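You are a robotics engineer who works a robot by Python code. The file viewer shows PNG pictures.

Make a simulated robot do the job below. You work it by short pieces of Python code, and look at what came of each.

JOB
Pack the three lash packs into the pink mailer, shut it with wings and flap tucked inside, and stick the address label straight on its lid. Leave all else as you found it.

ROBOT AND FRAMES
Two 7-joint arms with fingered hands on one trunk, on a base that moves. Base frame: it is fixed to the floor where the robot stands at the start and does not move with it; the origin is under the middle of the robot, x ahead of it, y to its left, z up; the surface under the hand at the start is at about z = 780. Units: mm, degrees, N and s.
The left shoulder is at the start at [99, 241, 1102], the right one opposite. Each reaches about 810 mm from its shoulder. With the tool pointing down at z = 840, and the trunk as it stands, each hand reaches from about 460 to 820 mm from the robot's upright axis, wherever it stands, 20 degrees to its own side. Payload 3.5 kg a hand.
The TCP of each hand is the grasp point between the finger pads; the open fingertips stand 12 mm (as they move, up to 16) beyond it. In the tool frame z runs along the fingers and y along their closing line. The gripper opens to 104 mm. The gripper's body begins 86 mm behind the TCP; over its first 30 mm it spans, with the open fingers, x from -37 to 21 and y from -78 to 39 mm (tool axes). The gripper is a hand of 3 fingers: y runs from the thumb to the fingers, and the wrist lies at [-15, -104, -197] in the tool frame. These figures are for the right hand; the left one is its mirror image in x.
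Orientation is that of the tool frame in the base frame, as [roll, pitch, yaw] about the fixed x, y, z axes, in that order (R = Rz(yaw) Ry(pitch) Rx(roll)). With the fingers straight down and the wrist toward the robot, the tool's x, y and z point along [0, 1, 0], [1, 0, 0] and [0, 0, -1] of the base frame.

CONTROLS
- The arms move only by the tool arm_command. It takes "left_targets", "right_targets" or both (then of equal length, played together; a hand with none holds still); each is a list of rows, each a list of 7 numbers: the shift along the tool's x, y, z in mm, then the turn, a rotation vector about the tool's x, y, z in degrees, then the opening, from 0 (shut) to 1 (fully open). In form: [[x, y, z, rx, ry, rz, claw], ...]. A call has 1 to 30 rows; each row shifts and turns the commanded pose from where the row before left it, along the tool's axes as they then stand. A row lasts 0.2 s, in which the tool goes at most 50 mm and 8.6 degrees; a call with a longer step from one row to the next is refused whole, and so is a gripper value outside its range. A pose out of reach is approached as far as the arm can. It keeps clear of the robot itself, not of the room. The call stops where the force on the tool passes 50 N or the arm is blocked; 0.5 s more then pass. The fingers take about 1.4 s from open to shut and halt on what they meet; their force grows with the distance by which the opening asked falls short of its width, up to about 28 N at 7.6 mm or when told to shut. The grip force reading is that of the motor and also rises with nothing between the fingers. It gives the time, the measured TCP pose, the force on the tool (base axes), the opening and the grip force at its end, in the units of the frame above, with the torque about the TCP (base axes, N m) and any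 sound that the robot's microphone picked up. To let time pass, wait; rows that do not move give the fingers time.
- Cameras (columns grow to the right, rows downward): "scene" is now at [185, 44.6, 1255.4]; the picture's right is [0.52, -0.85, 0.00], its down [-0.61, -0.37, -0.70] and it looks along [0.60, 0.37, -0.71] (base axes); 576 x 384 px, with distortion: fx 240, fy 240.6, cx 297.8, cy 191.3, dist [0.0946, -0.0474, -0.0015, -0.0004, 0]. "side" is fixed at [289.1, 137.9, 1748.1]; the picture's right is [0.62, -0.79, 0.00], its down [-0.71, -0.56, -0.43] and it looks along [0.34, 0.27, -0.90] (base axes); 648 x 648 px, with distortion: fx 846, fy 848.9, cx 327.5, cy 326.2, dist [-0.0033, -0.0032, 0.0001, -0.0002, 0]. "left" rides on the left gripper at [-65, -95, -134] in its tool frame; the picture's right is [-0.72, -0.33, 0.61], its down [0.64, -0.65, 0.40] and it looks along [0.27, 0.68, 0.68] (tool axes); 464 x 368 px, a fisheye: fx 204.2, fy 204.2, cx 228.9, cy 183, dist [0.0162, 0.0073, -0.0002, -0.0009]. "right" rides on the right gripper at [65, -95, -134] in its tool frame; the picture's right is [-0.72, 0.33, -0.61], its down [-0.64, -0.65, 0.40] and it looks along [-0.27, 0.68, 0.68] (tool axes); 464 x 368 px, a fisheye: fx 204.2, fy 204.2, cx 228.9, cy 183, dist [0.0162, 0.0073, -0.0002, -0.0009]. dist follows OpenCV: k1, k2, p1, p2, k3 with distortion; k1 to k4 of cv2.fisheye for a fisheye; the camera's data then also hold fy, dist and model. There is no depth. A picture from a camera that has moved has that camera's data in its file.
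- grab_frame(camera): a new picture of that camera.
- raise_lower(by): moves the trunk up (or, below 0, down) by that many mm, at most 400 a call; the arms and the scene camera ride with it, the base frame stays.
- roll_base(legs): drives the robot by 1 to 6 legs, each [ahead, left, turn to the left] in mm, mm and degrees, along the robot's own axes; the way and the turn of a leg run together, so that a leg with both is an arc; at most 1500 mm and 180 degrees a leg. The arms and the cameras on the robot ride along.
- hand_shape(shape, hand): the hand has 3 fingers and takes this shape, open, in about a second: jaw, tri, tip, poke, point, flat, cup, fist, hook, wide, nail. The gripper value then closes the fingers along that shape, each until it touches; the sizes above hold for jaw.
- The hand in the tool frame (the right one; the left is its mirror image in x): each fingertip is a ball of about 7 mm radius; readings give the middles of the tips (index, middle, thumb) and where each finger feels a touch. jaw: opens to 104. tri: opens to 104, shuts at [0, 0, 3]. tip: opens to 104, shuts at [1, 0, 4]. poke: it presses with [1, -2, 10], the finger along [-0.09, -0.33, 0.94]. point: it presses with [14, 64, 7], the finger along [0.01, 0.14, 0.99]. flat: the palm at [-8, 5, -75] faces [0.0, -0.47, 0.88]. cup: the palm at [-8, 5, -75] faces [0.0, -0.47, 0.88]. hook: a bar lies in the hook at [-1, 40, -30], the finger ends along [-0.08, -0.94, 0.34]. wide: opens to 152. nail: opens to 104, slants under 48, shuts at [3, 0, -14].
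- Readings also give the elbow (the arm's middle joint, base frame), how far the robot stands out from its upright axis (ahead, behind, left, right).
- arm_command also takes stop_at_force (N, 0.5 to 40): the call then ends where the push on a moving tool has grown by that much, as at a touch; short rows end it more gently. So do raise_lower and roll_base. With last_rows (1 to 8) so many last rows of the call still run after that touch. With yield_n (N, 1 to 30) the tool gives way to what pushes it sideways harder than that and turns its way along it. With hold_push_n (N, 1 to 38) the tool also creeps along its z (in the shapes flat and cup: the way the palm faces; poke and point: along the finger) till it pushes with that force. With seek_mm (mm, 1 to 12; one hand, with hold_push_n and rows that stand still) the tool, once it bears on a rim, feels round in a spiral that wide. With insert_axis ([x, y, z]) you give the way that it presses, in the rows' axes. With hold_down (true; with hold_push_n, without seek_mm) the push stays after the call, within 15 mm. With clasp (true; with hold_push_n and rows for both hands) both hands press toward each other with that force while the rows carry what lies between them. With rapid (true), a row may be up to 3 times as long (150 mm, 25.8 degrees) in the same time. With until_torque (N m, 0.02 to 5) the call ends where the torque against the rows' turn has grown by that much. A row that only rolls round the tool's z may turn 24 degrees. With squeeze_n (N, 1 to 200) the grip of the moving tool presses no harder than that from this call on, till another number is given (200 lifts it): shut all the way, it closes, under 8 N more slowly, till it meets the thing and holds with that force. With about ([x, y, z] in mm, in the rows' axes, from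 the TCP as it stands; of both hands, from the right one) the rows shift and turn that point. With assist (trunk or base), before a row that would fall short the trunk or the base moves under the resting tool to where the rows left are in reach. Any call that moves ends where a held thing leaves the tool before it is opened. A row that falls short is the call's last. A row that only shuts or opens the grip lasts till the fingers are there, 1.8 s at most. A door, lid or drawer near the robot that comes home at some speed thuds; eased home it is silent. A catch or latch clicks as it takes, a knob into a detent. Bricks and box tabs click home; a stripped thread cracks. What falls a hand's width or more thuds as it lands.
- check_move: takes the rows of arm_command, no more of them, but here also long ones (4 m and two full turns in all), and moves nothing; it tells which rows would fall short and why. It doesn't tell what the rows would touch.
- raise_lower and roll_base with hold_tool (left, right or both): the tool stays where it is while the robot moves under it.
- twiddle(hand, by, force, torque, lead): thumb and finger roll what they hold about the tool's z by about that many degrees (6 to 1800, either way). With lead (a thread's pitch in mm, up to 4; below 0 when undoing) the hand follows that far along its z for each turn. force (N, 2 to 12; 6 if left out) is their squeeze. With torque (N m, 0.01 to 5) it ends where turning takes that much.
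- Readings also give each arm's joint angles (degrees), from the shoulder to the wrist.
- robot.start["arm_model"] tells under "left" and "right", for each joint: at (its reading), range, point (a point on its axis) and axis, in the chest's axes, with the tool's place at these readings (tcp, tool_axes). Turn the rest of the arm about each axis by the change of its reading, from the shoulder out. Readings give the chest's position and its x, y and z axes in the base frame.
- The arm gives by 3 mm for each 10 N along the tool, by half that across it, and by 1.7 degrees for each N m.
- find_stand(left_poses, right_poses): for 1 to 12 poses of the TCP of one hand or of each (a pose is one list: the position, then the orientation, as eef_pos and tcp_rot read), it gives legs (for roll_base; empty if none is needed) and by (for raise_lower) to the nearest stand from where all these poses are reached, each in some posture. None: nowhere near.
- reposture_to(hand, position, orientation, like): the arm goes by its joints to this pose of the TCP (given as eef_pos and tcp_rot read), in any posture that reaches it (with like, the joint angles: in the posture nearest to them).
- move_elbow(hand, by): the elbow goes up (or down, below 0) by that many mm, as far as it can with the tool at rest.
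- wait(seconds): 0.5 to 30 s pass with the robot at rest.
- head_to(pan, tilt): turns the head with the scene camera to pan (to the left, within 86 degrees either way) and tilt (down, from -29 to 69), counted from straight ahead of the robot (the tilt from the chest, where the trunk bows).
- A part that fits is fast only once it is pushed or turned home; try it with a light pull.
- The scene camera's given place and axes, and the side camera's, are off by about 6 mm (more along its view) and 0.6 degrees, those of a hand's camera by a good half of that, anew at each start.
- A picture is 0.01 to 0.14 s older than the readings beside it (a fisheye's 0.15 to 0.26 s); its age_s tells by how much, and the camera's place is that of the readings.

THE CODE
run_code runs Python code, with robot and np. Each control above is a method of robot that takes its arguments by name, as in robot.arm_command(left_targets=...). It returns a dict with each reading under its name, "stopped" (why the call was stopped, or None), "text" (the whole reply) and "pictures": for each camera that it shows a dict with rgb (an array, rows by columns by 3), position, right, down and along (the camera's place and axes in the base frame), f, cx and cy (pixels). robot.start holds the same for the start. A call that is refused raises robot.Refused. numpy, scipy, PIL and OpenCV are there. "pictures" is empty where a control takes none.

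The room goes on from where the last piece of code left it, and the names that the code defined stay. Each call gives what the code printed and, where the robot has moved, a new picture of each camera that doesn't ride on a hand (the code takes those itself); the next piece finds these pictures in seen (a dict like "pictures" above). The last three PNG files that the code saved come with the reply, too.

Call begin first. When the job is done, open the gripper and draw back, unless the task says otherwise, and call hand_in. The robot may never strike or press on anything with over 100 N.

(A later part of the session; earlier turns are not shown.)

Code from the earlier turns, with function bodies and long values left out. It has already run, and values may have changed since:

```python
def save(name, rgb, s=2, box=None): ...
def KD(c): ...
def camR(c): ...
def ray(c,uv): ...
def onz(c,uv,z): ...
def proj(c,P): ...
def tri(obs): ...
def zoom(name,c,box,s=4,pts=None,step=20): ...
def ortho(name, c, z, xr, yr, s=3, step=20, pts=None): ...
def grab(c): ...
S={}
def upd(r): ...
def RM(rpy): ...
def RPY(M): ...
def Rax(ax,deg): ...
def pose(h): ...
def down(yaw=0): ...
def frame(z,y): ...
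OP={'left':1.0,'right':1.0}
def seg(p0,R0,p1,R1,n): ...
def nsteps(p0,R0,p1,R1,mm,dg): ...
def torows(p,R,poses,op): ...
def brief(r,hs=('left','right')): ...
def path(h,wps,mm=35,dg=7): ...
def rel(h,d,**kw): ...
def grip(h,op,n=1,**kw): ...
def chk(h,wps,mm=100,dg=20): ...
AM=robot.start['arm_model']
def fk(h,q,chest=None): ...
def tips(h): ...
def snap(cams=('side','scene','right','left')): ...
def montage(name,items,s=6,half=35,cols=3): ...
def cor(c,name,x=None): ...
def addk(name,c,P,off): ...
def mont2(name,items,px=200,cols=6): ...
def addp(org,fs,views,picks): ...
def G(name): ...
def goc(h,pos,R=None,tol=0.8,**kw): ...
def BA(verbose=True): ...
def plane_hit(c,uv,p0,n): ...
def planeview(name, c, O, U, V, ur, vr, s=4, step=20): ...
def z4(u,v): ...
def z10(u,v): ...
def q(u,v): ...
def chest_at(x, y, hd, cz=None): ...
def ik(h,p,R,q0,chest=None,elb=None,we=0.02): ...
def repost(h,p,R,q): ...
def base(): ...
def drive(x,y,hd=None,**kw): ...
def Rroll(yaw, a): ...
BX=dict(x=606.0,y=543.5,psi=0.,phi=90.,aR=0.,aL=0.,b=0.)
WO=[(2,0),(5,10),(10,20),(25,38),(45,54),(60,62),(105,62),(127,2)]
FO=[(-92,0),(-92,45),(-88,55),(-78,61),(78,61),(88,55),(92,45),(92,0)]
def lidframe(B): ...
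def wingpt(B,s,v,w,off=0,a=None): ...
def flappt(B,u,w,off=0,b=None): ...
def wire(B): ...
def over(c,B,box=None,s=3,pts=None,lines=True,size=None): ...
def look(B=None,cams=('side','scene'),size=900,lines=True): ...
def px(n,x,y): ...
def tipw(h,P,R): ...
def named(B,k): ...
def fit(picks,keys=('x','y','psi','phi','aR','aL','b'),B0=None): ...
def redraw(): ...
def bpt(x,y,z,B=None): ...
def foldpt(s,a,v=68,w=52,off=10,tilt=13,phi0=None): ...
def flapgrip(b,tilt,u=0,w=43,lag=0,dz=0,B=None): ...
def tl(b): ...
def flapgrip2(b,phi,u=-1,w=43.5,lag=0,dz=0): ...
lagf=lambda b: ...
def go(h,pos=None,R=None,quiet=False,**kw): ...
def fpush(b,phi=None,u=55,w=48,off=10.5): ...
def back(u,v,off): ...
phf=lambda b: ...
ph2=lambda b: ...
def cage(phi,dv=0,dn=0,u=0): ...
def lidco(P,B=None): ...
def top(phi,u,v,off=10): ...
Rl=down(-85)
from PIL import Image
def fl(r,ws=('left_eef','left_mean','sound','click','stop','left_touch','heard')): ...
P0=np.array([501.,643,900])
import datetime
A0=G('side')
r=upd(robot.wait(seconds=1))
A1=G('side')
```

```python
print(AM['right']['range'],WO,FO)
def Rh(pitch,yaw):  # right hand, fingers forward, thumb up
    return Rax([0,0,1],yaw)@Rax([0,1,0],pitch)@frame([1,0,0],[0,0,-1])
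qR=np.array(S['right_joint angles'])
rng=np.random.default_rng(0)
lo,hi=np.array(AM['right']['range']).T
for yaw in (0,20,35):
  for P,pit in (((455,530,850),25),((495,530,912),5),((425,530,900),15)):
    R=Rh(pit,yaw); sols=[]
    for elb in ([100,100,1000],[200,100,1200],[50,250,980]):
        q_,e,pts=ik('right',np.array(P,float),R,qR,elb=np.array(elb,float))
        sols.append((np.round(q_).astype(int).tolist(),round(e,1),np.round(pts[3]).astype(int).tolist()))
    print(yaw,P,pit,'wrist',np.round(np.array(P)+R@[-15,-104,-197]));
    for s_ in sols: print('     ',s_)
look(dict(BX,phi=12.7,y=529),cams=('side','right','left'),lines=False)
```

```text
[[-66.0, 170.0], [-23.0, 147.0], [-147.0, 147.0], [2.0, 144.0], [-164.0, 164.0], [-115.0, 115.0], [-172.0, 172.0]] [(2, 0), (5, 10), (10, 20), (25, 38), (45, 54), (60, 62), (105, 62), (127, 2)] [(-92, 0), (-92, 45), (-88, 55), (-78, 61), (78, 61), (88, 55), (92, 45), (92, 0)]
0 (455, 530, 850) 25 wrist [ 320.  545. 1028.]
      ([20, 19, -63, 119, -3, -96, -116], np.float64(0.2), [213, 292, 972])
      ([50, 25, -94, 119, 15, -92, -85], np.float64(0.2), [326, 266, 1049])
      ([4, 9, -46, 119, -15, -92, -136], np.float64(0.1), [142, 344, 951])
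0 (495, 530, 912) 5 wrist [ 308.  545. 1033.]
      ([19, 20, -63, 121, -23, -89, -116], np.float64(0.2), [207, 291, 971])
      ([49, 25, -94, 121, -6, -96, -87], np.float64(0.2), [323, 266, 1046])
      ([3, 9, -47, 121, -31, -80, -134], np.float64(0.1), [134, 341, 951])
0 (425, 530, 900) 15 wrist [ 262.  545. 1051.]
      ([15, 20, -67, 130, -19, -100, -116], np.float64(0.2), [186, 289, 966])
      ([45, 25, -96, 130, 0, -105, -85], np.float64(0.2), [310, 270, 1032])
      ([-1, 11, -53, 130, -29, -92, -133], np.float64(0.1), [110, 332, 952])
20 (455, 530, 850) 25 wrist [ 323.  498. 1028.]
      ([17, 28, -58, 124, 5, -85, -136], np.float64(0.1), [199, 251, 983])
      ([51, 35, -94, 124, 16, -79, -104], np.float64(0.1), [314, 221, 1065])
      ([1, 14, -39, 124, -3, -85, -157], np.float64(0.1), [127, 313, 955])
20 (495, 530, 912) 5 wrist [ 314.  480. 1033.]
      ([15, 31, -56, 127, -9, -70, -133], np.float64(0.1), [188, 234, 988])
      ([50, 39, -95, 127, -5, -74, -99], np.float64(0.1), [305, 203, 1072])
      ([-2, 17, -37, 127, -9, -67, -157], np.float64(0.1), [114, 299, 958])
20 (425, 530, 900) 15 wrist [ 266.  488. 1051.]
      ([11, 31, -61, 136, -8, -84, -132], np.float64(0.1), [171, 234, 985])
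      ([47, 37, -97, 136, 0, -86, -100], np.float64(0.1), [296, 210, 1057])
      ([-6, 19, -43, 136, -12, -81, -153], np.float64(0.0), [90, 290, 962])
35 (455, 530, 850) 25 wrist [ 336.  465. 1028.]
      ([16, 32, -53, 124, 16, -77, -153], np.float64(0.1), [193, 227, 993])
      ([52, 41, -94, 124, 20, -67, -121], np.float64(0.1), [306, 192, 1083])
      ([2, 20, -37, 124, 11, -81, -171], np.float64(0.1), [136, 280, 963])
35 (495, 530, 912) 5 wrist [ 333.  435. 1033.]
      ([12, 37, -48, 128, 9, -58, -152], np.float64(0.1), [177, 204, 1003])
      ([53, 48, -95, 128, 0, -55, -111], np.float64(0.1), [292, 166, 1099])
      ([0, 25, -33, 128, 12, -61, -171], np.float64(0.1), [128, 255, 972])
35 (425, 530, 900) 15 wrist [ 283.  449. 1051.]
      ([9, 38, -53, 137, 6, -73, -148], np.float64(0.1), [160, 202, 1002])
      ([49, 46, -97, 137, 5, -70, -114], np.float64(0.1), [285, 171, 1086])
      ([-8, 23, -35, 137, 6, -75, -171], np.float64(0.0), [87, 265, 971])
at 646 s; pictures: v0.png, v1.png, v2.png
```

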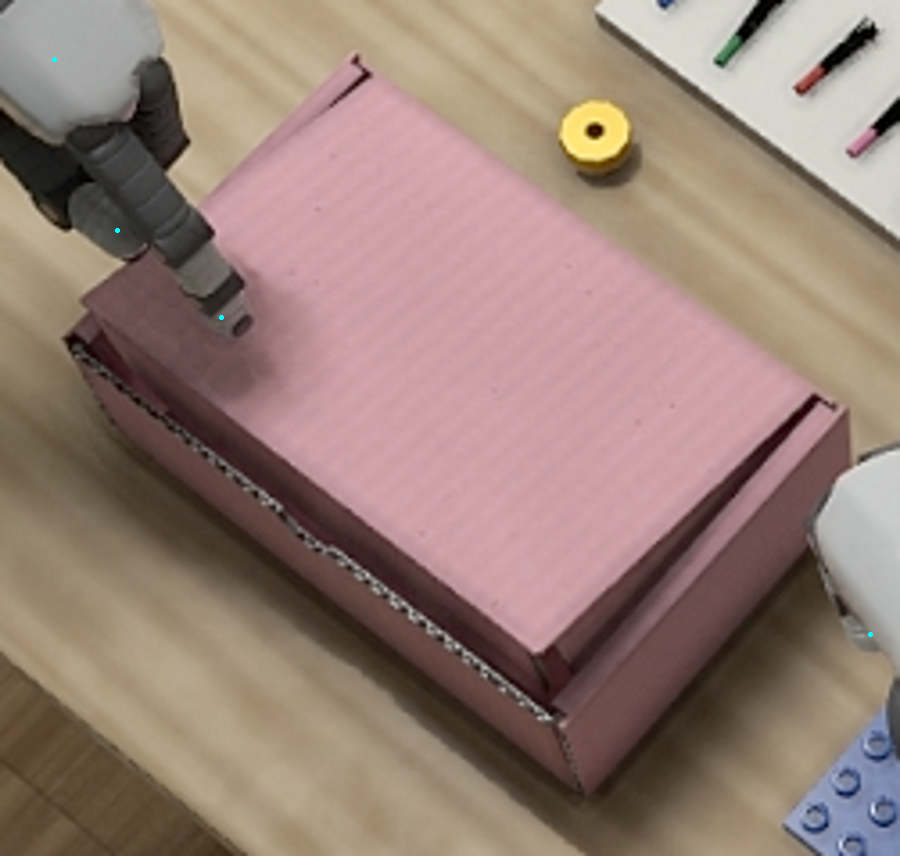

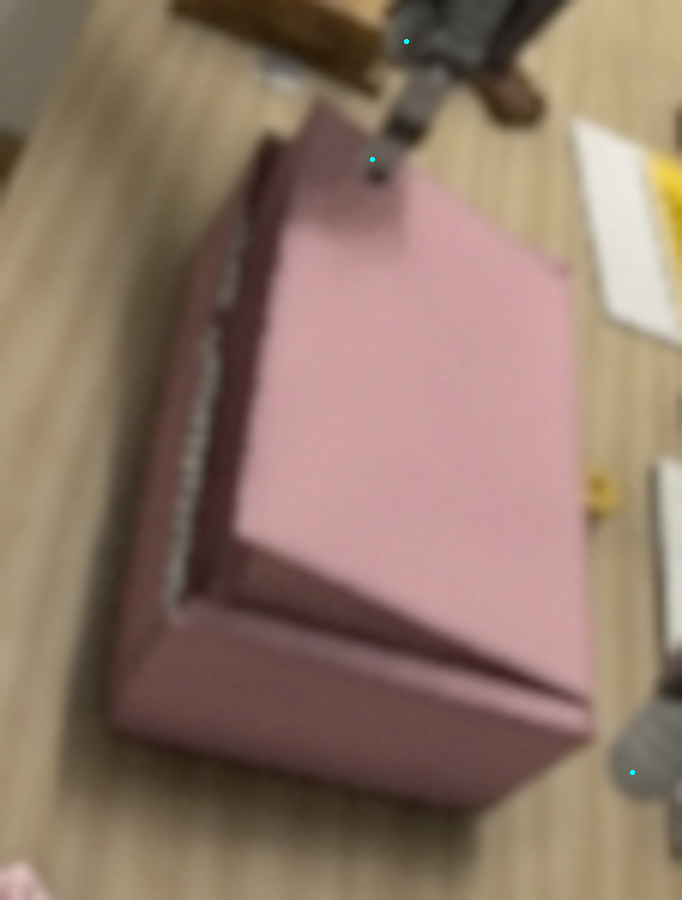

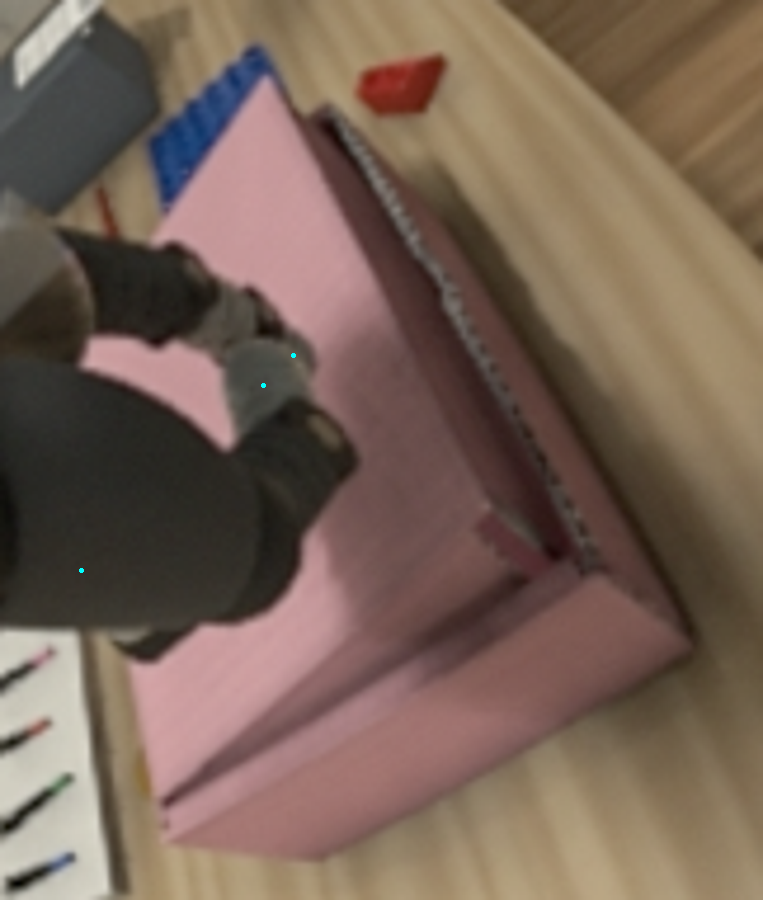

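```python
fit([('side','nr',565,722),('side','nl',64,341),('side','fr',850,408),('side','fl',355,53),('side','ltr',538,654),('side','ltl',80,303),('side','nrb',582,798),
     ('left','nl',603,572),('left','nlb',692,648),('left','fl',165,838),('left','ltl',480,510),('left','ltr',268,78),('left','nr',328,102)],keys=('x','y','psi','phi'))
Rb=down(-78)
U0=15
Pb=bpt(3+7+6,U0,843)
print(Pb)
w=[tipw('left',tips('left')[0]+[0,0,25],Rl),tipw('left',[Pb[0],Pb[1],925],Rb),tipw('left',Pb,Rb)]
chk('left',w)
```

```text
{'x': 604.4, 'y': 529.5, 'psi': 0.1, 'phi': 12.5, 'aR': 90, 'aL': 90, 'b': 107} [1.4 1.3 1.6 1.  0.7 0.6 1.3 2.1 0.4 1.2 1.7 0.7 0.6]
[620.4 544.5 843. ]
every row is in reach
left fingertips at the last pose, as now bent (base frame): [[621.0, 545.0, 843.0], [630.0, 618.0, 900.0], [611.0, 575.0, 870.0]]
at 646 s; pictures: scene, side
```

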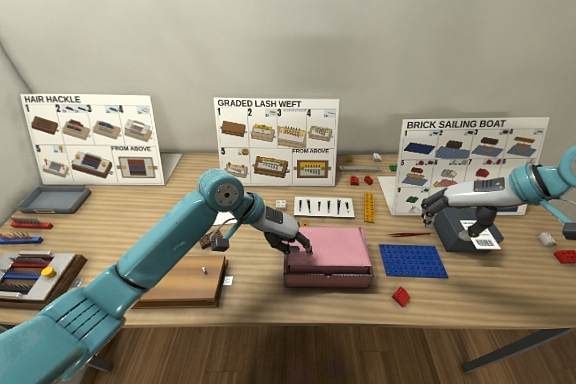

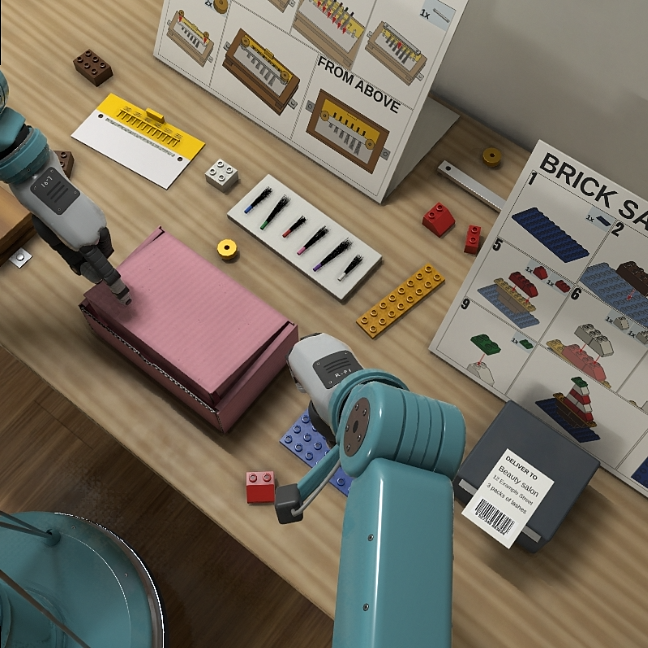

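```python
Rb=down(-84); U0=10
Pb=bpt(3+7+6,U0,847)
w=[tipw('left',tips('left')[0]+[0,0,25],Rl),tipw('left',[Pb[0],Pb[1],925],Rb),tipw('left',Pb+[0,0,25],Rb)]
r=go('left',wps=w,mm=25,quiet=True)
r=go('left',*tipw('left',Pb,Rb),mm=6,stop_at_force=4)
print(tips('left'))
def thumbw(P,pitch,op,yaw=0):   # TCP waypoint with the right thumb's ball centre at P
    R=Rh(pitch,yaw+BX['psi']); return np.array(P,float)-R@np.array([0,-(8+52*op),2.9]),R
def fingw(P,pitch,op,yaw=0):    # the same for the middle of the two finger tips
    R=Rh(pitch,yaw+BX['psi']); return np.array(P,float)-R@np.array([-2.6,6.6+52*op,4.1]),R
def fo(phi,b,s,u=None,off=10): return flappt(dict(BX,phi=phi),U0 if u is None else u,s,off,b)
P1=fo(12.5,107,16)+[-25,0,0]
w=[(np.array([470,380,1000.]),down(30)),(np.array([440,480,960.]),Rh(55,0)),thumbw(P1+[0,0,40],25,0.2),thumbw(P1,25,0.2)]
chk('right',w)
```

```text
t=649.7 stop=None
 left p=[628.2, 602.3, 844.2] rpy=[-180.0, -0.1, 6.1] F=[-0.5, 1.2, -0.7] T=[0.0, 0.02, 0.0] gap=96.0 gf=0.1
   q=[60.1, -2.3, -45.2, 36.5, 68.3, -65.6, -66.3] elbow=[384.6, 817.2, 1095.1]
   left joints allow a turn about the tool's z of: [0.0, -130.0]
   err [-0.2 -0.4 -2.2] 0.1 deg
[[620.1 538.6 844.3]
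 [637.3 610.2 900.9]
 [614.9 570.3 871. ]]
every row is in reach
right fingertips at the last pose, as now bent (base frame): [[421.0, 534.0, 822.0], [421.0, 551.0, 822.0], [446.0, 540.0, 879.0]]
at 650 s; pictures: scene, side
```

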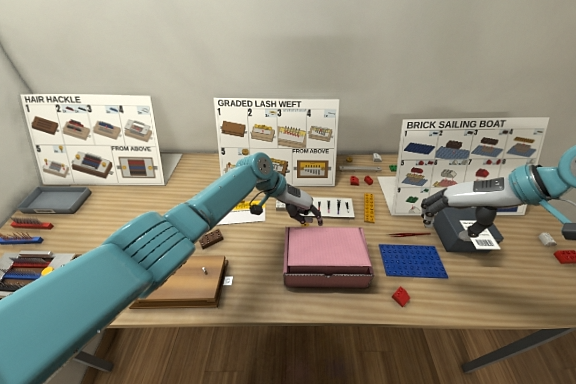

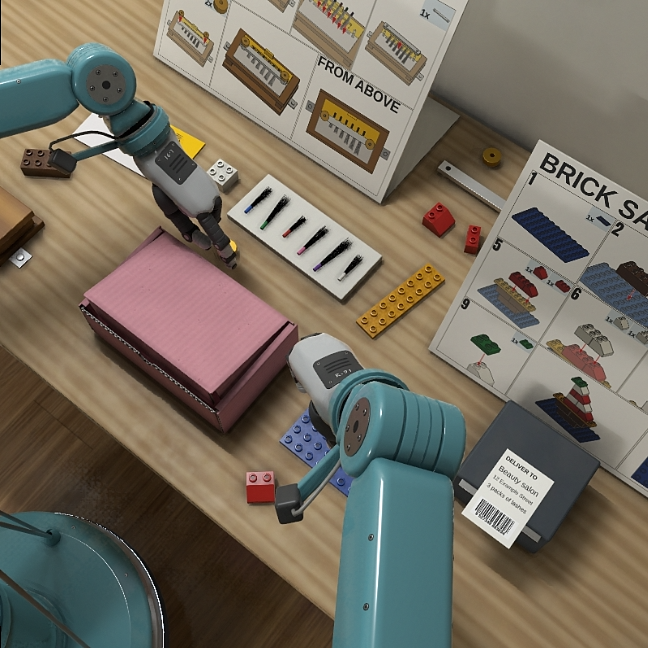

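```python
w=[(np.array([470,340,990.]),Rh(72,-80)),(np.array([445,420,970.]),Rh(55,-30)),(np.array([440,500,940.]),Rh(35,0))]
chk('right',w)
r=go('right',wps=w,op=0.2,mm=25,dg=7)
r=go('right',wps=[thumbw(P1+[0,0,30],25,0.2),thumbw(P1,25,0.2)],mm=12,dg=4)
print(tips('right'),P1)
look(BX,cams=('side','right','left'),lines=True)
```

```text
every row is in reach
right fingertips at the last pose, as now bent (base frame): [[427.0, 494.0, 914.0], [427.0, 511.0, 914.0], [461.0, 500.0, 965.0]]
t=654.4 stop=None
 right p=[439.4, 500.2, 941.1] rpy=[-125.2, 0.1, -90.1] F=[0.2, 1.0, -0.3] T=[0.01, -0.01, -0.05] gap=18.2 gf=0.1
   q=[88.1, 27.8, -110.3, 133.4, 51.8, -84.1, -67.8] elbow=[400.5, 250.9, 1208.3]
   right joints allow a turn about the tool's z of: [190.0, -60.0]
   err [-0.6  0.2  1.1] 0.2 deg
t=656.8 stop=None
 right p=[431.3, 540.4, 849.3] rpy=[-114.6, -0.1, -89.9] F=[0.6, 0.3, 0.1] T=[0.02, 0.01, -0.02] gap=18.2 gf=0.1
   q=[74.6, 14.2, -122.3, 120.3, 27.3, -86.3, -56.2] elbow=[402.2, 316.2, 1130.9]
   right joints allow a turn about the tool's z of: [270.0, -80.0]
   err [ 1.9  1.2 -1. ] 0.4 deg
[[427.8 534.1 832.5]
 [428.1 551.6 832.4]
 [441.5 540.5 864.1]] [439.8 539.3 865.8]
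at 657 s; pictures: scene, side, v0.png, v1.png, v2.png
```

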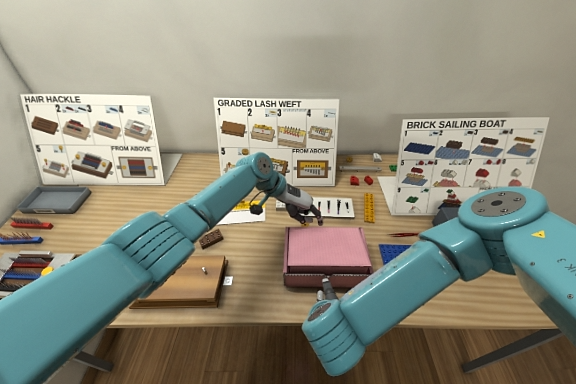

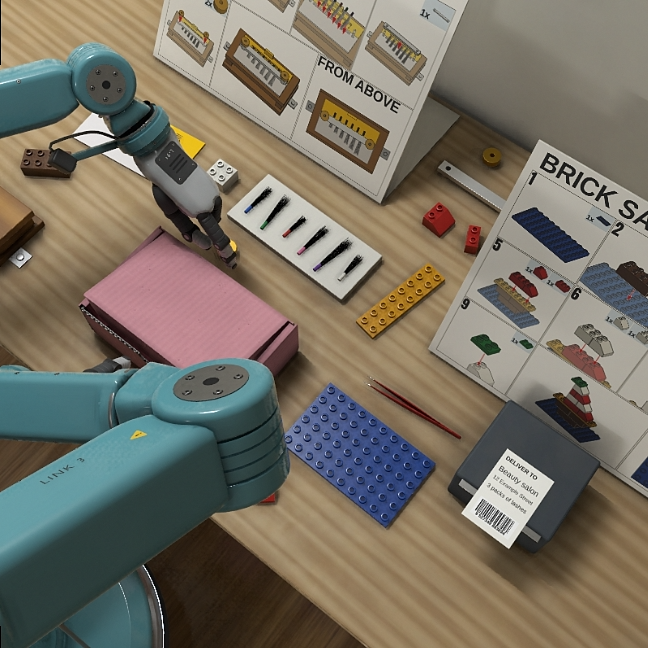

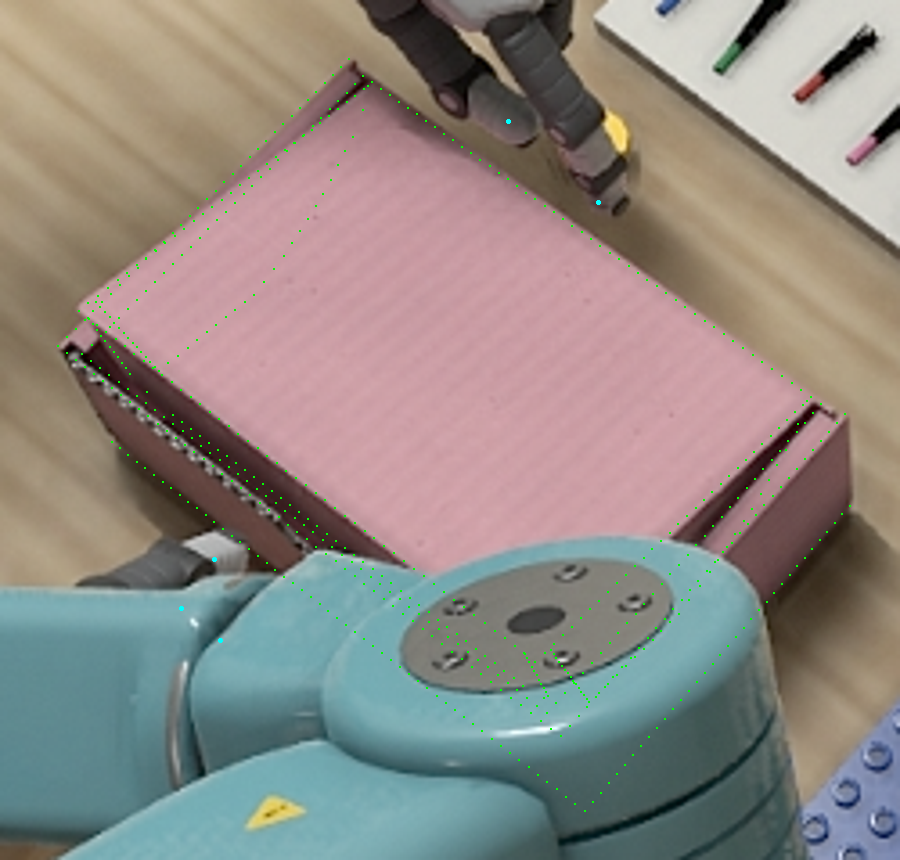

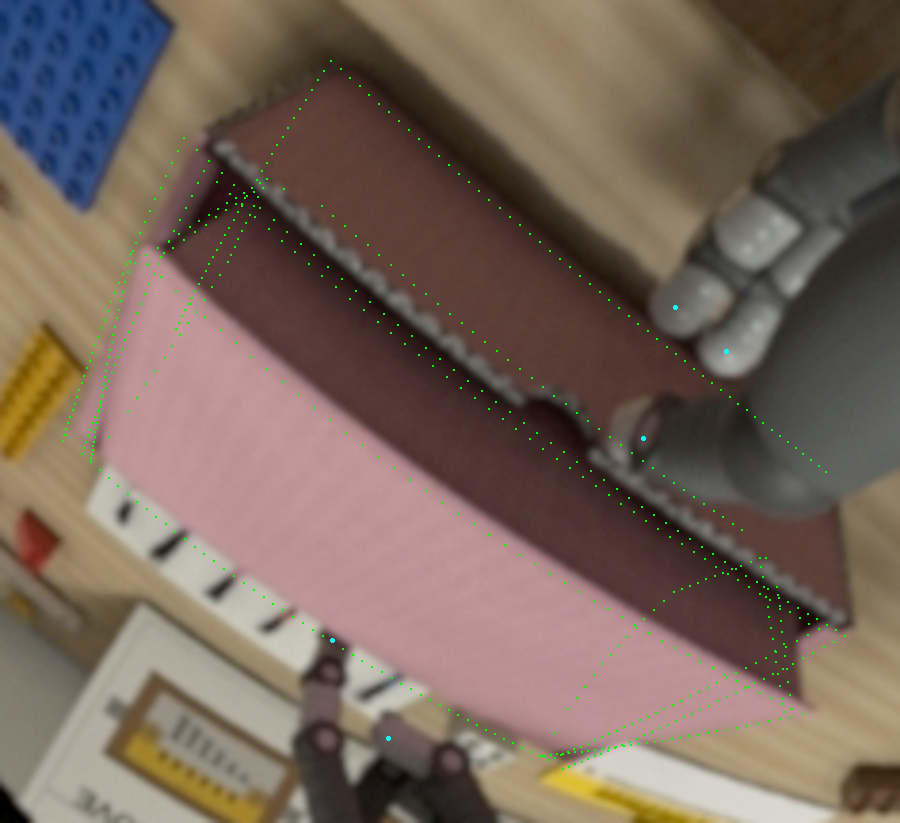

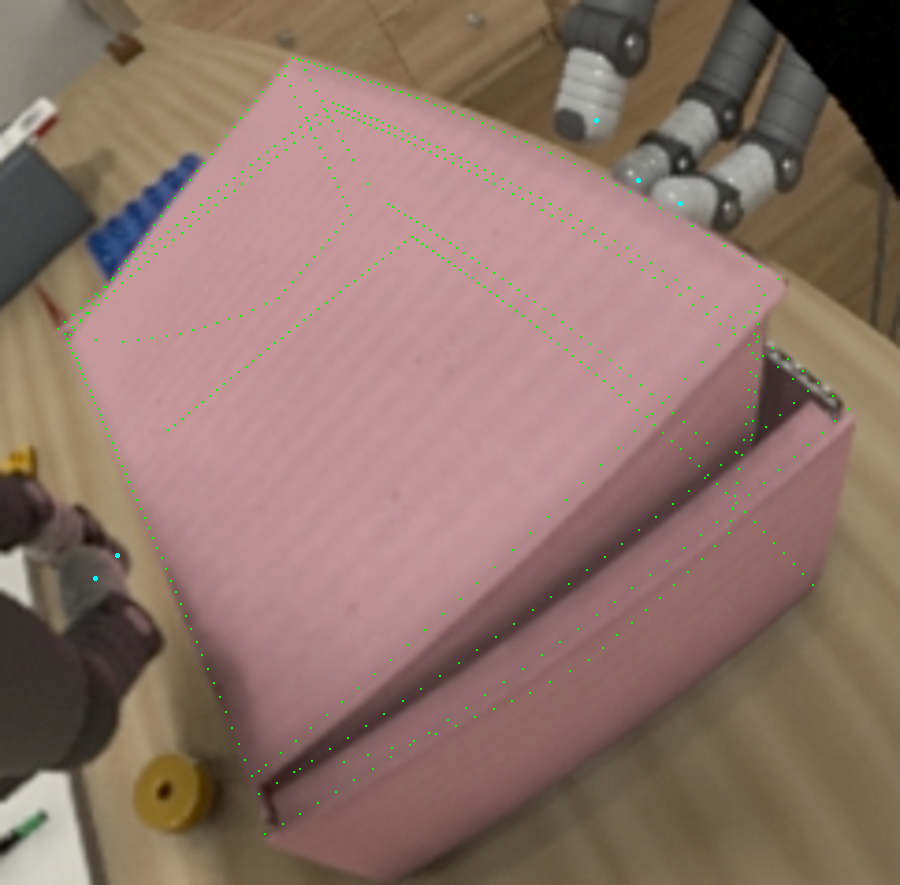

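```python
goc('left',*tipw('left',bpt(3+7+1,U0,847),Rb),mm=3); print(tips('left')[0])
OPN=0.38
go('right',*thumbw(fo(12.5,107,18)+[-12,0,0],25,OPN),op=OPN,mm=5,hold=3,quiet=True); print(tips('right'),fo(12.5,107,18))
r=go('right',wps=[thumbw(fo(13,107,18),25,OPN),thumbw(fo(15,120,17),25,OPN)],mm=2.5,stop_at_force=8); print(tips('right')[2],fo(15,120,17))
r=upd(robot.wait(seconds=0.6)); fl(r,('mean','touch'))
look(dict(BX,phi=15,b=120),cams=('right','left'),lines=True)
```

```text
t=658.0 stop=None
 left p=[624.7, 604.0, 845.9] rpy=[-180.0, -0.1, 6.0] F=[0.0, 0.0, 0.0] T=[-0.01, 0.06, 0.0] gap=96.0 gf=0.1
   q=[58.4, -0.5, -45.6, 41.5, 67.5, -66.4, -63.7] elbow=[376.1, 827.0, 1089.3]
   left joints allow a turn about the tool's z of: [10.0, -140.0]
[616.5 540.3 846. ]
[[431.1 532.8 814.8]
 [431.3 548.3 814.9]
 [452.9 539.1 865.2]] [465.  539.3 863.8]
t=661.5 stop=None
 right p=[453.9, 538.7, 846.5] rpy=[-115.1, -0.1, -90.0] F=[-1.1, -1.1, 0.3] T=[-0.05, -0.03, 0.01] gap=36.6 gf=0.0
   q=[75.8, 15.3, -121.4, 116.9, 29.0, -82.0, -59.4] elbow=[400.3, 312.9, 1141.8]
   left_touch: [[-18.5, 60.6, -3.4], None, None]
   right_touch: [None, None, [3.0, -31.4, 12.5]]
   right joints allow a turn about the tool's z of: [260.0, -90.0]
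   err [-1.4 -0.5  1.3] 0.2 deg
[468.1 539.7 871. ] [469.7 539.3 869.2]
['left_mean force: [0.53, 0.03, 0.45]', 'left_touch: [[-19.6, 61.9, -3.5], -, -]', 'right_mean force: [-1.03, 0.56, 0.15]']
at 662 s; pictures: scene, side, v0.png, v1.png
```

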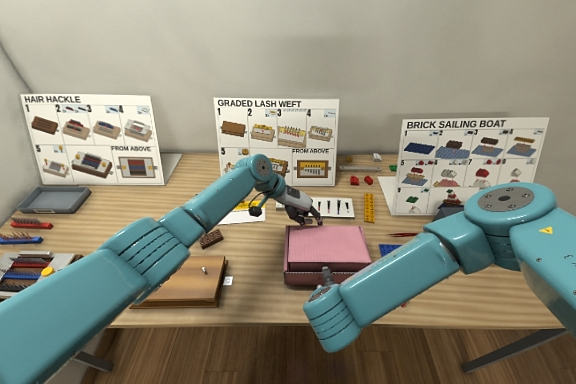

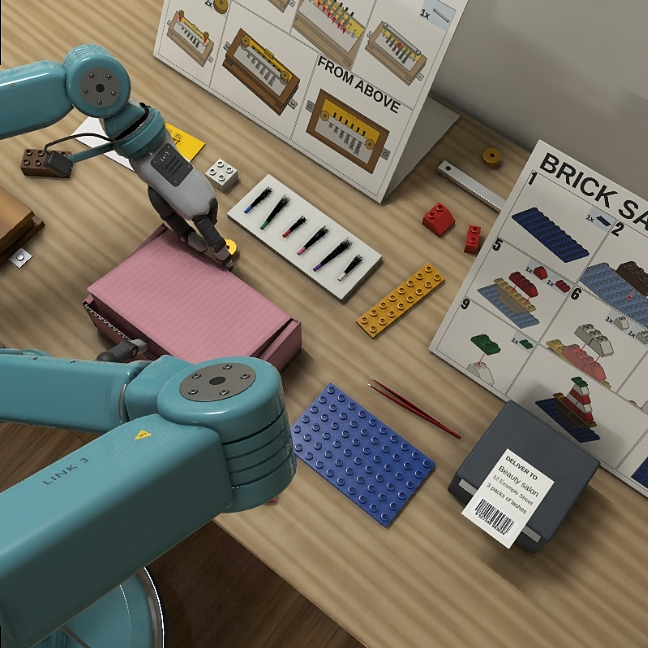

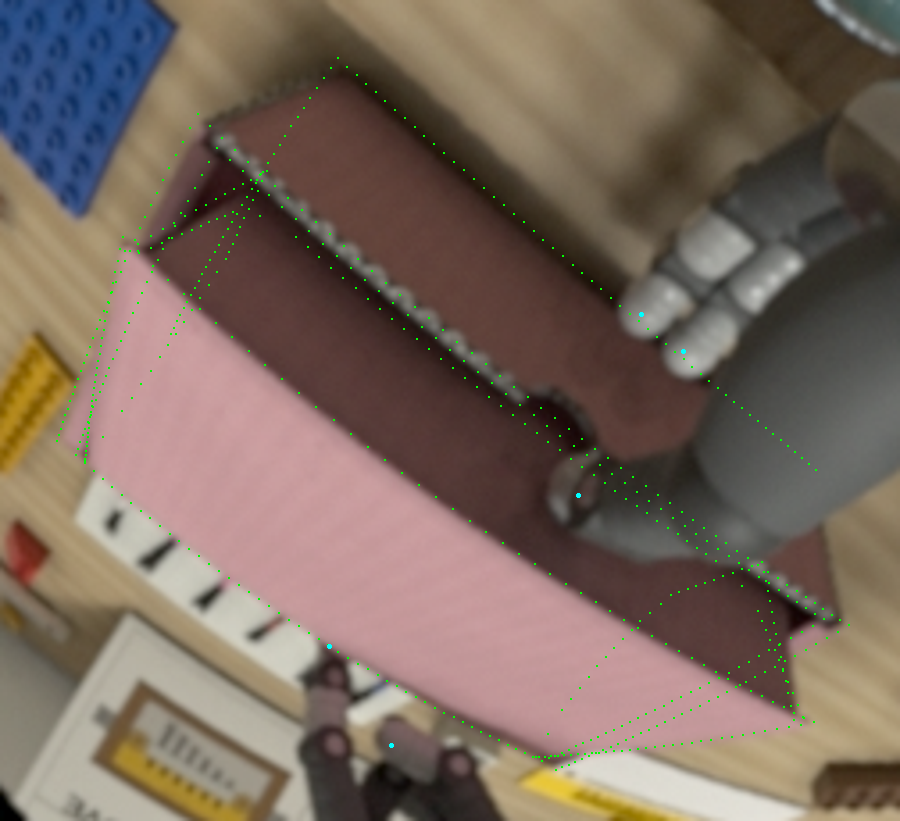

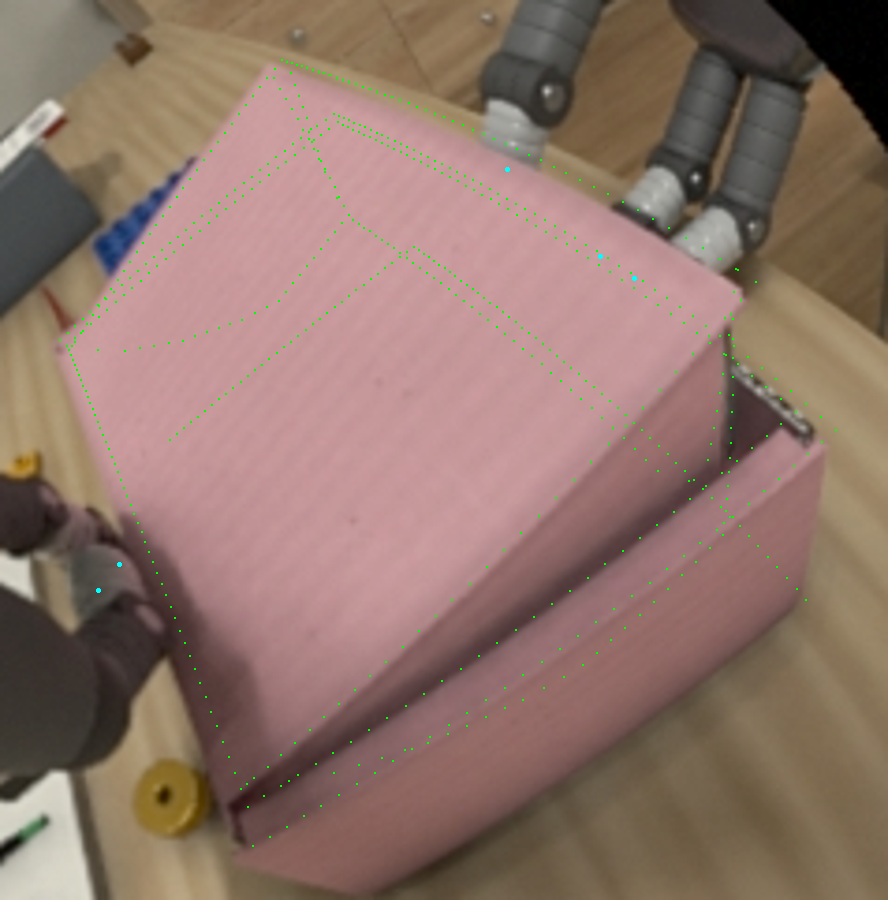

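```python
fit([('left','ltl',742,297),('left','ltr',270,68),('left','nl',822,445),('left','fl',238,850),('left','nlb',802,602),
     ('right','nr',205,127),('right','nl',842,622),('right','ltr',128,248),('right','ltl',808,718),('right','nrb',340,72)],keys=('x','y','psi','phi'))
def flapco(P,phi=None,b=None):
    B=dict(BX); 
    if phi is not None: B['phi']=phi
    if b is not None: B['b']=b
    O=flappt(B,0,0); d=flappt(B,0,1)-O; o=flappt(B,0,0,1)-O; ey=flappt(B,1,0)-O
    q_=np.array(P)-O; return np.array([q_@ey,q_@d,q_@o])
print(flapco(tips('right')[2],b=112))
OFF=12.5
r=go('right',wps=[thumbw(fo(p_,122,s_,off=OFF),25,OPN) for p_,s_ in ((16,16),(20,16.5),(25,17),(30,18))],mm=3,stop_at_force=8); print(tips('right')[2],fo(30,122,18,off=OFF))
r=upd(robot.wait(seconds=0.6)); fl(r,('mean','touch'))
look(dict(BX,phi=30,b=122),cams=('right','left'),lines=True)
```

```text
{'x': 607.4, 'y': 529.7, 'psi': -0.1, 'phi': 14.5, 'aR': 90, 'aL': 90, 'b': 107} [1.5 2.4 1.7 1.4 2.  3.1 2.6 1.1 1.8 2.3]
[ 8.6 16.  11.7]
t=665.4 stop=None
 right p=[463.5, 540.9, 877.8] rpy=[-115.1, 0.4, -89.9] F=[-1.2, 0.5, 0.4] T=[0.03, -0.05, -0.04] gap=38.6 gf=0.1
   q=[79.5, 16.5, -118.4, 120.2, 33.0, -83.3, -60.9] elbow=[409.8, 305.7, 1161.2]
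   left_touch: [[-18.7, 60.6, -3.1], None, None]
   right_touch: [None, None, [4.3, -30.4, 11.6]]
   right joints allow a turn about the tool's z of: [250.0, -90.0]
   err [-1.6  1.  -0.3] 0.5 deg
[478.6 541.2 901.4] [479.5 539.9 902.1]
['left_mean force: [1.43, -0.23, 0.4]', 'left_touch: [[-20.6, 61.5, -2.7], -, -]', 'right_mean force: [-1.9, -0.06, -0.14]', 'right_touch: [-, -, [4.6, -31.3, 11.7]]']
at 666 s; pictures: scene, side, v0.png, v1.png
```

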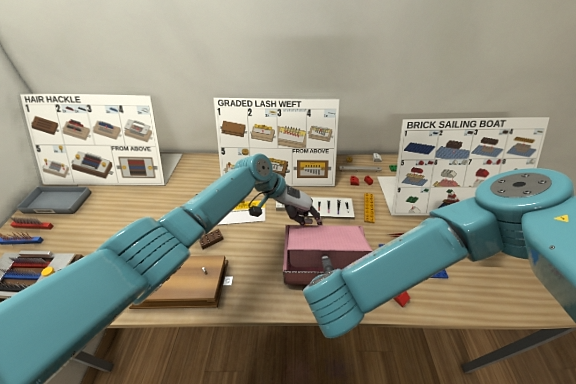

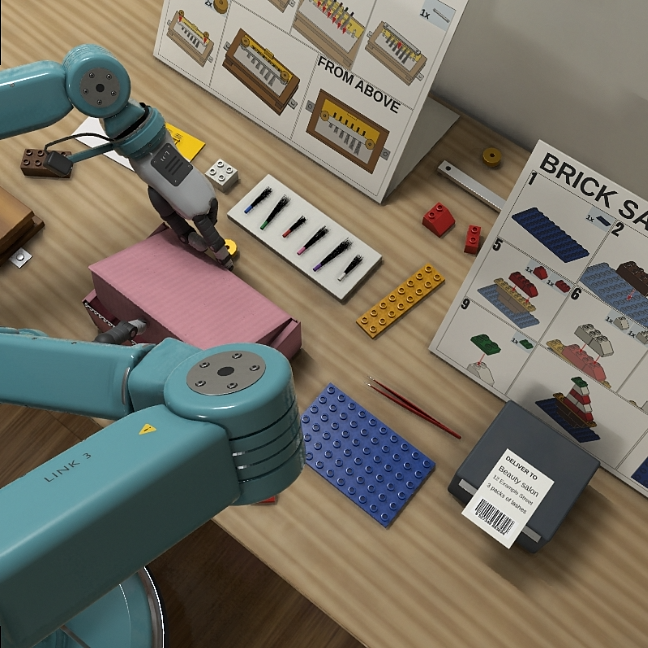

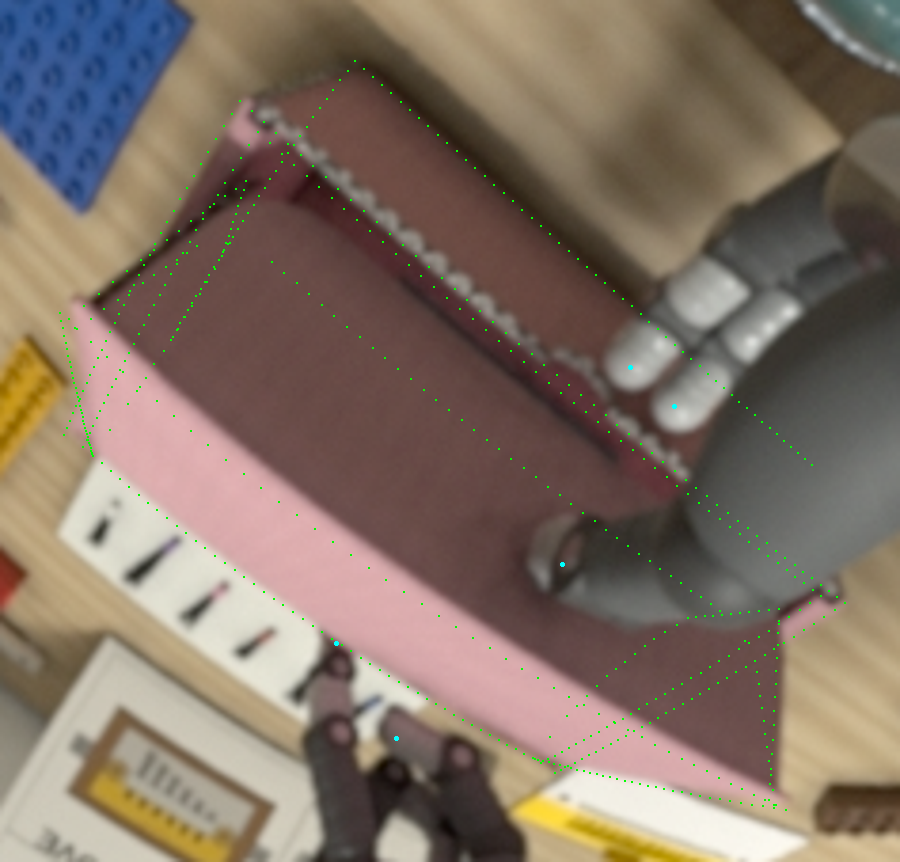

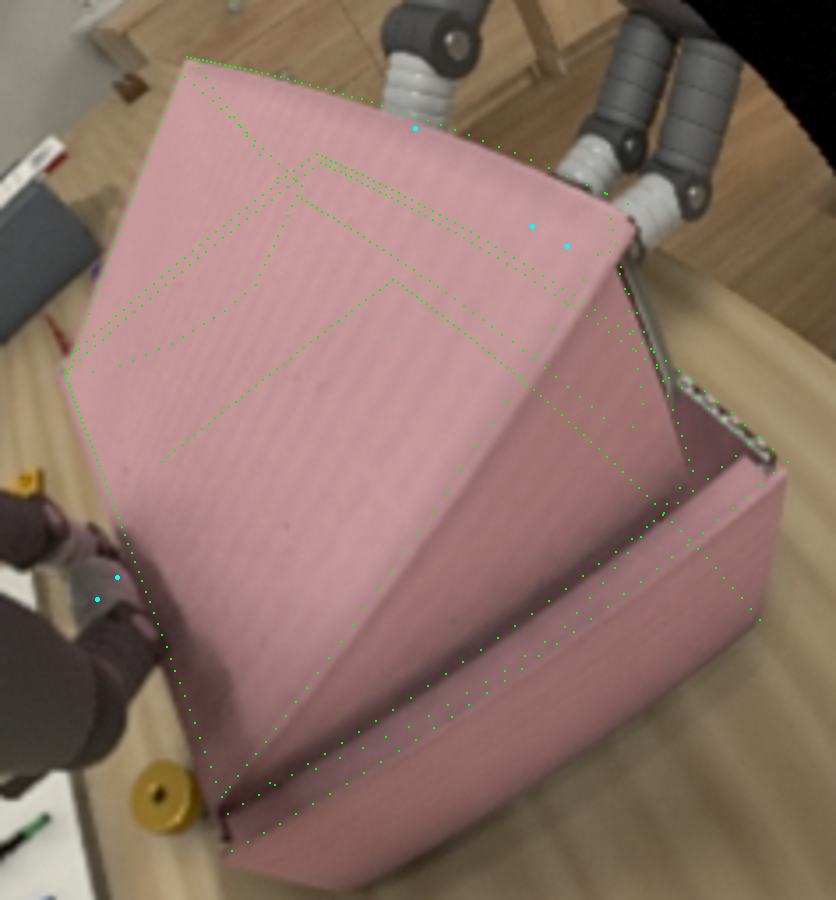

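```python
r=go('right',wps=[thumbw(fo(p_,124,s_,off=OFF),25,OPN) for p_,s_ in ((34,18),(38,18.5),(42,19),(46,19.5),(50,20))],mm=3.5,stop_at_force=8); print(tips('right'),fo(50,124,20,off=OFF))
r=upd(robot.wait(seconds=0.6)); fl(r,('mean','touch'))
look(dict(BX,phi=49,b=113),cams=('right','left','side'),lines=True)
```

```text
t=669.8 stop=None
 right p=[490.3, 539.9, 916.1] rpy=[-114.9, -0.2, -90.1] F=[-2.9, -0.3, 0.9] T=[0.01, -0.09, -0.01] gap=38.4 gf=0.2
   q=[85.2, 18.4, -114.0, 121.0, 40.3, -83.0, -65.7] elbow=[416.1, 296.8, 1188.9]
   left_touch: [[-19.1, 60.8, -3.5], None, None]
   right_touch: [None, None, [3.6, -32.0, 11.2]]
   right joints allow a turn about the tool's z of: [240.0, -100.0]
   err [ 0.9 -0.  -0.3] 0.2 deg
[[482.6 534.7 890.3]
 [482.7 550.2 890.3]
 [505.3 540.4 939.8]] [503.8 539.9 940.4]
['left_mean force: [2.46, 0.21, 0.32]', 'left_touch: [[-17.8, 61.0, -4.0], -, -]', 'right_mean force: [-2.03, -0.12, 1.32]', 'right_touch: [-, -, [4.9, -30.4, 12.4]]']
at 670 s; pictures: scene, side, v0.png, v1.png, v2.png
```

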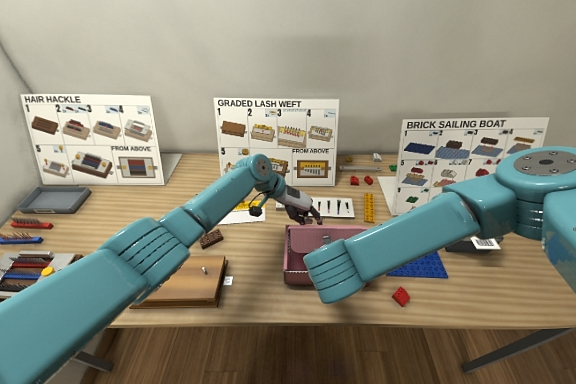

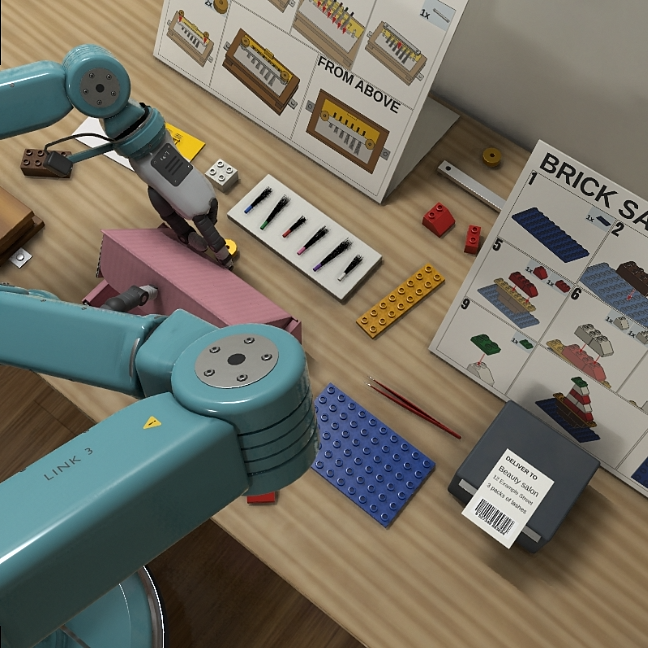

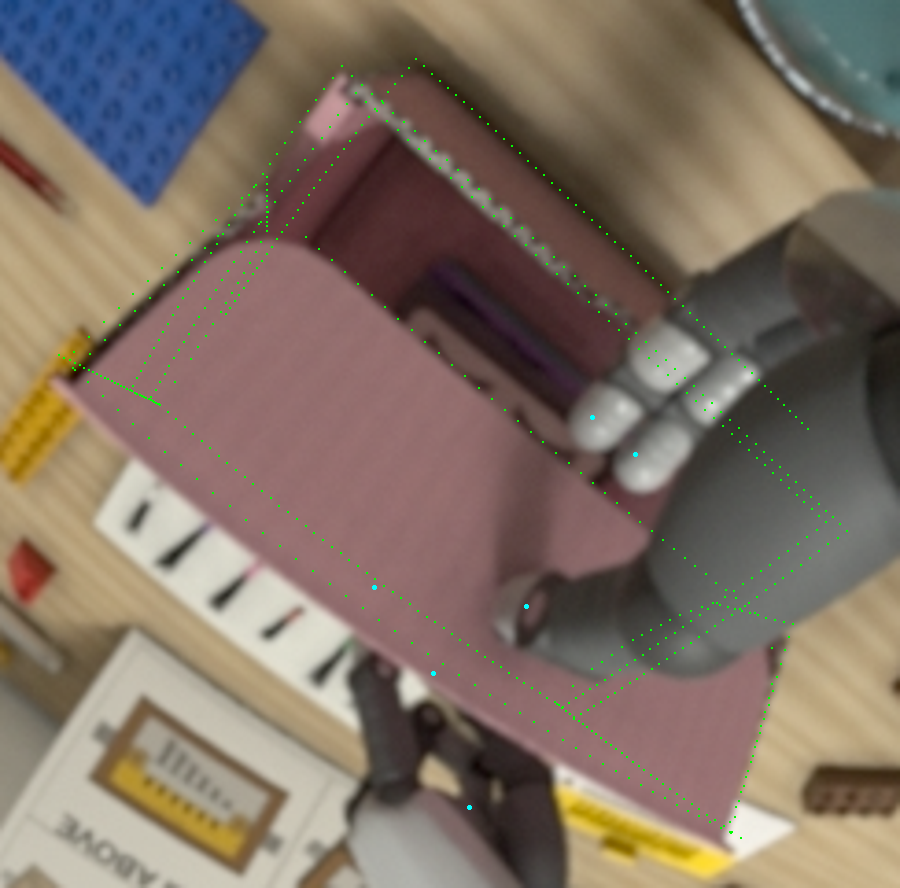

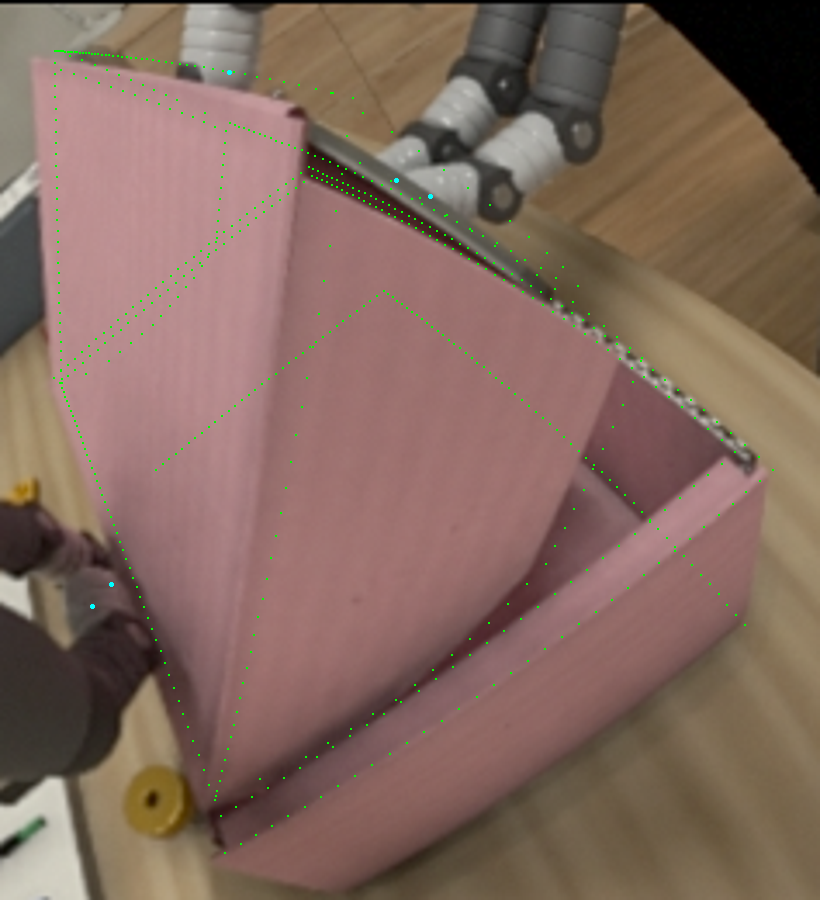

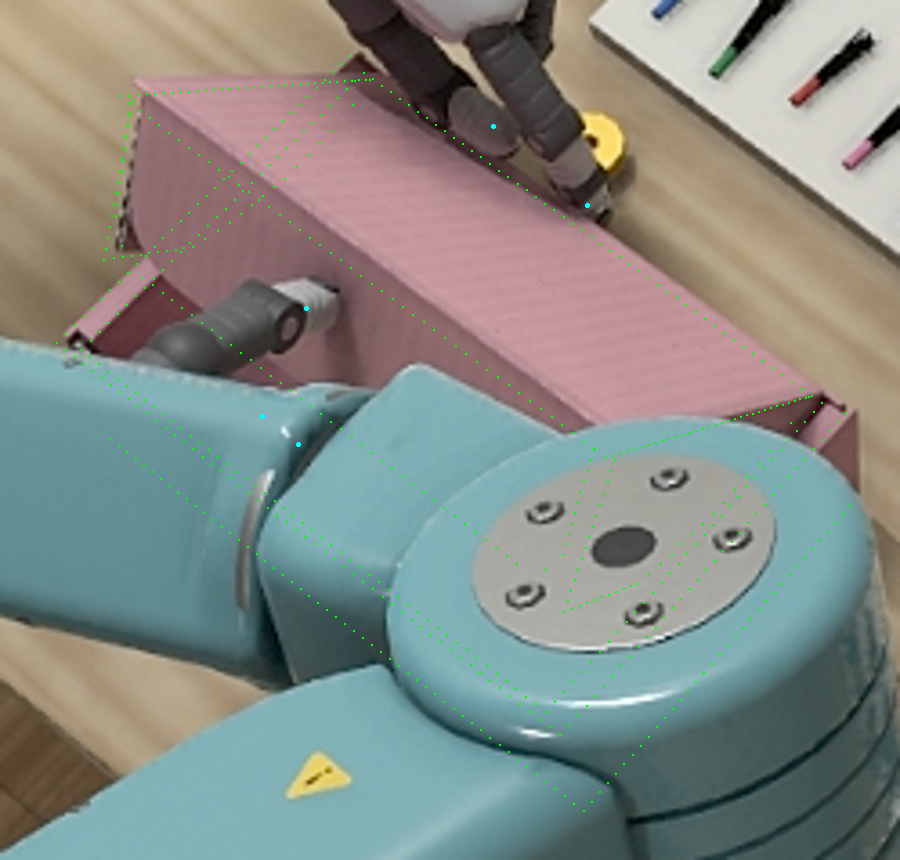

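```python
Pt=fo(50,124,20,off=OFF)
r=go('right',wps=[thumbw(Pt+[0,0,-1],17,OPN),thumbw(Pt+[0,0,-2],8,OPN),thumbw(Pt+[0,0,-3],0,OPN)],mm=3,dg=3,stop_at_force=6); print(tips('right'))
r=upd(robot.wait(seconds=0.6)); fl(r,('mean','touch'))
look(dict(BX,phi=51,b=117),cams=('right','left','scene'),lines=True)
```

```text
t=672.7 stop=None
 right p=[501.5, 540.8, 911.3] rpy=[-90.3, 0.2, -90.1] F=[-0.8, 0.7, 0.7] T=[-0.01, 0.03, 0.01] gap=39.5 gf=0.1
   q=[76.4, 12.5, -125.0, 117.5, 8.2, -96.9, -54.2] elbow=[406.3, 324.5, 1141.4]
   left_touch: [[-20.3, 61.2, -2.5], None, None]
   right_touch: [None, [-11.3, 58.4, -33.2], [-0.8, -24.4, 9.2]]
   right joints allow a turn about the tool's z of: [240.0, -60.0]
   err [0.6 0.9 1.7] 0.4 deg
[[505.3 535.8 884.6]
 [505.4 551.3 884.7]
 [503.7 540.7 938.1]]
['left_mean force: [0.49, -0.55, 0.26]', 'left_touch: [[-20.3, 61.1, -2.4], -, -]', 'right_mean force: [-0.7, 0.3, 1.73]', 'right_touch: [-, [-11.3, 59.7, -33.2], [-0.6, -25.3, 8.8]]']
at 673 s; pictures: scene, side, v0.png, v1.png, v2.png
```

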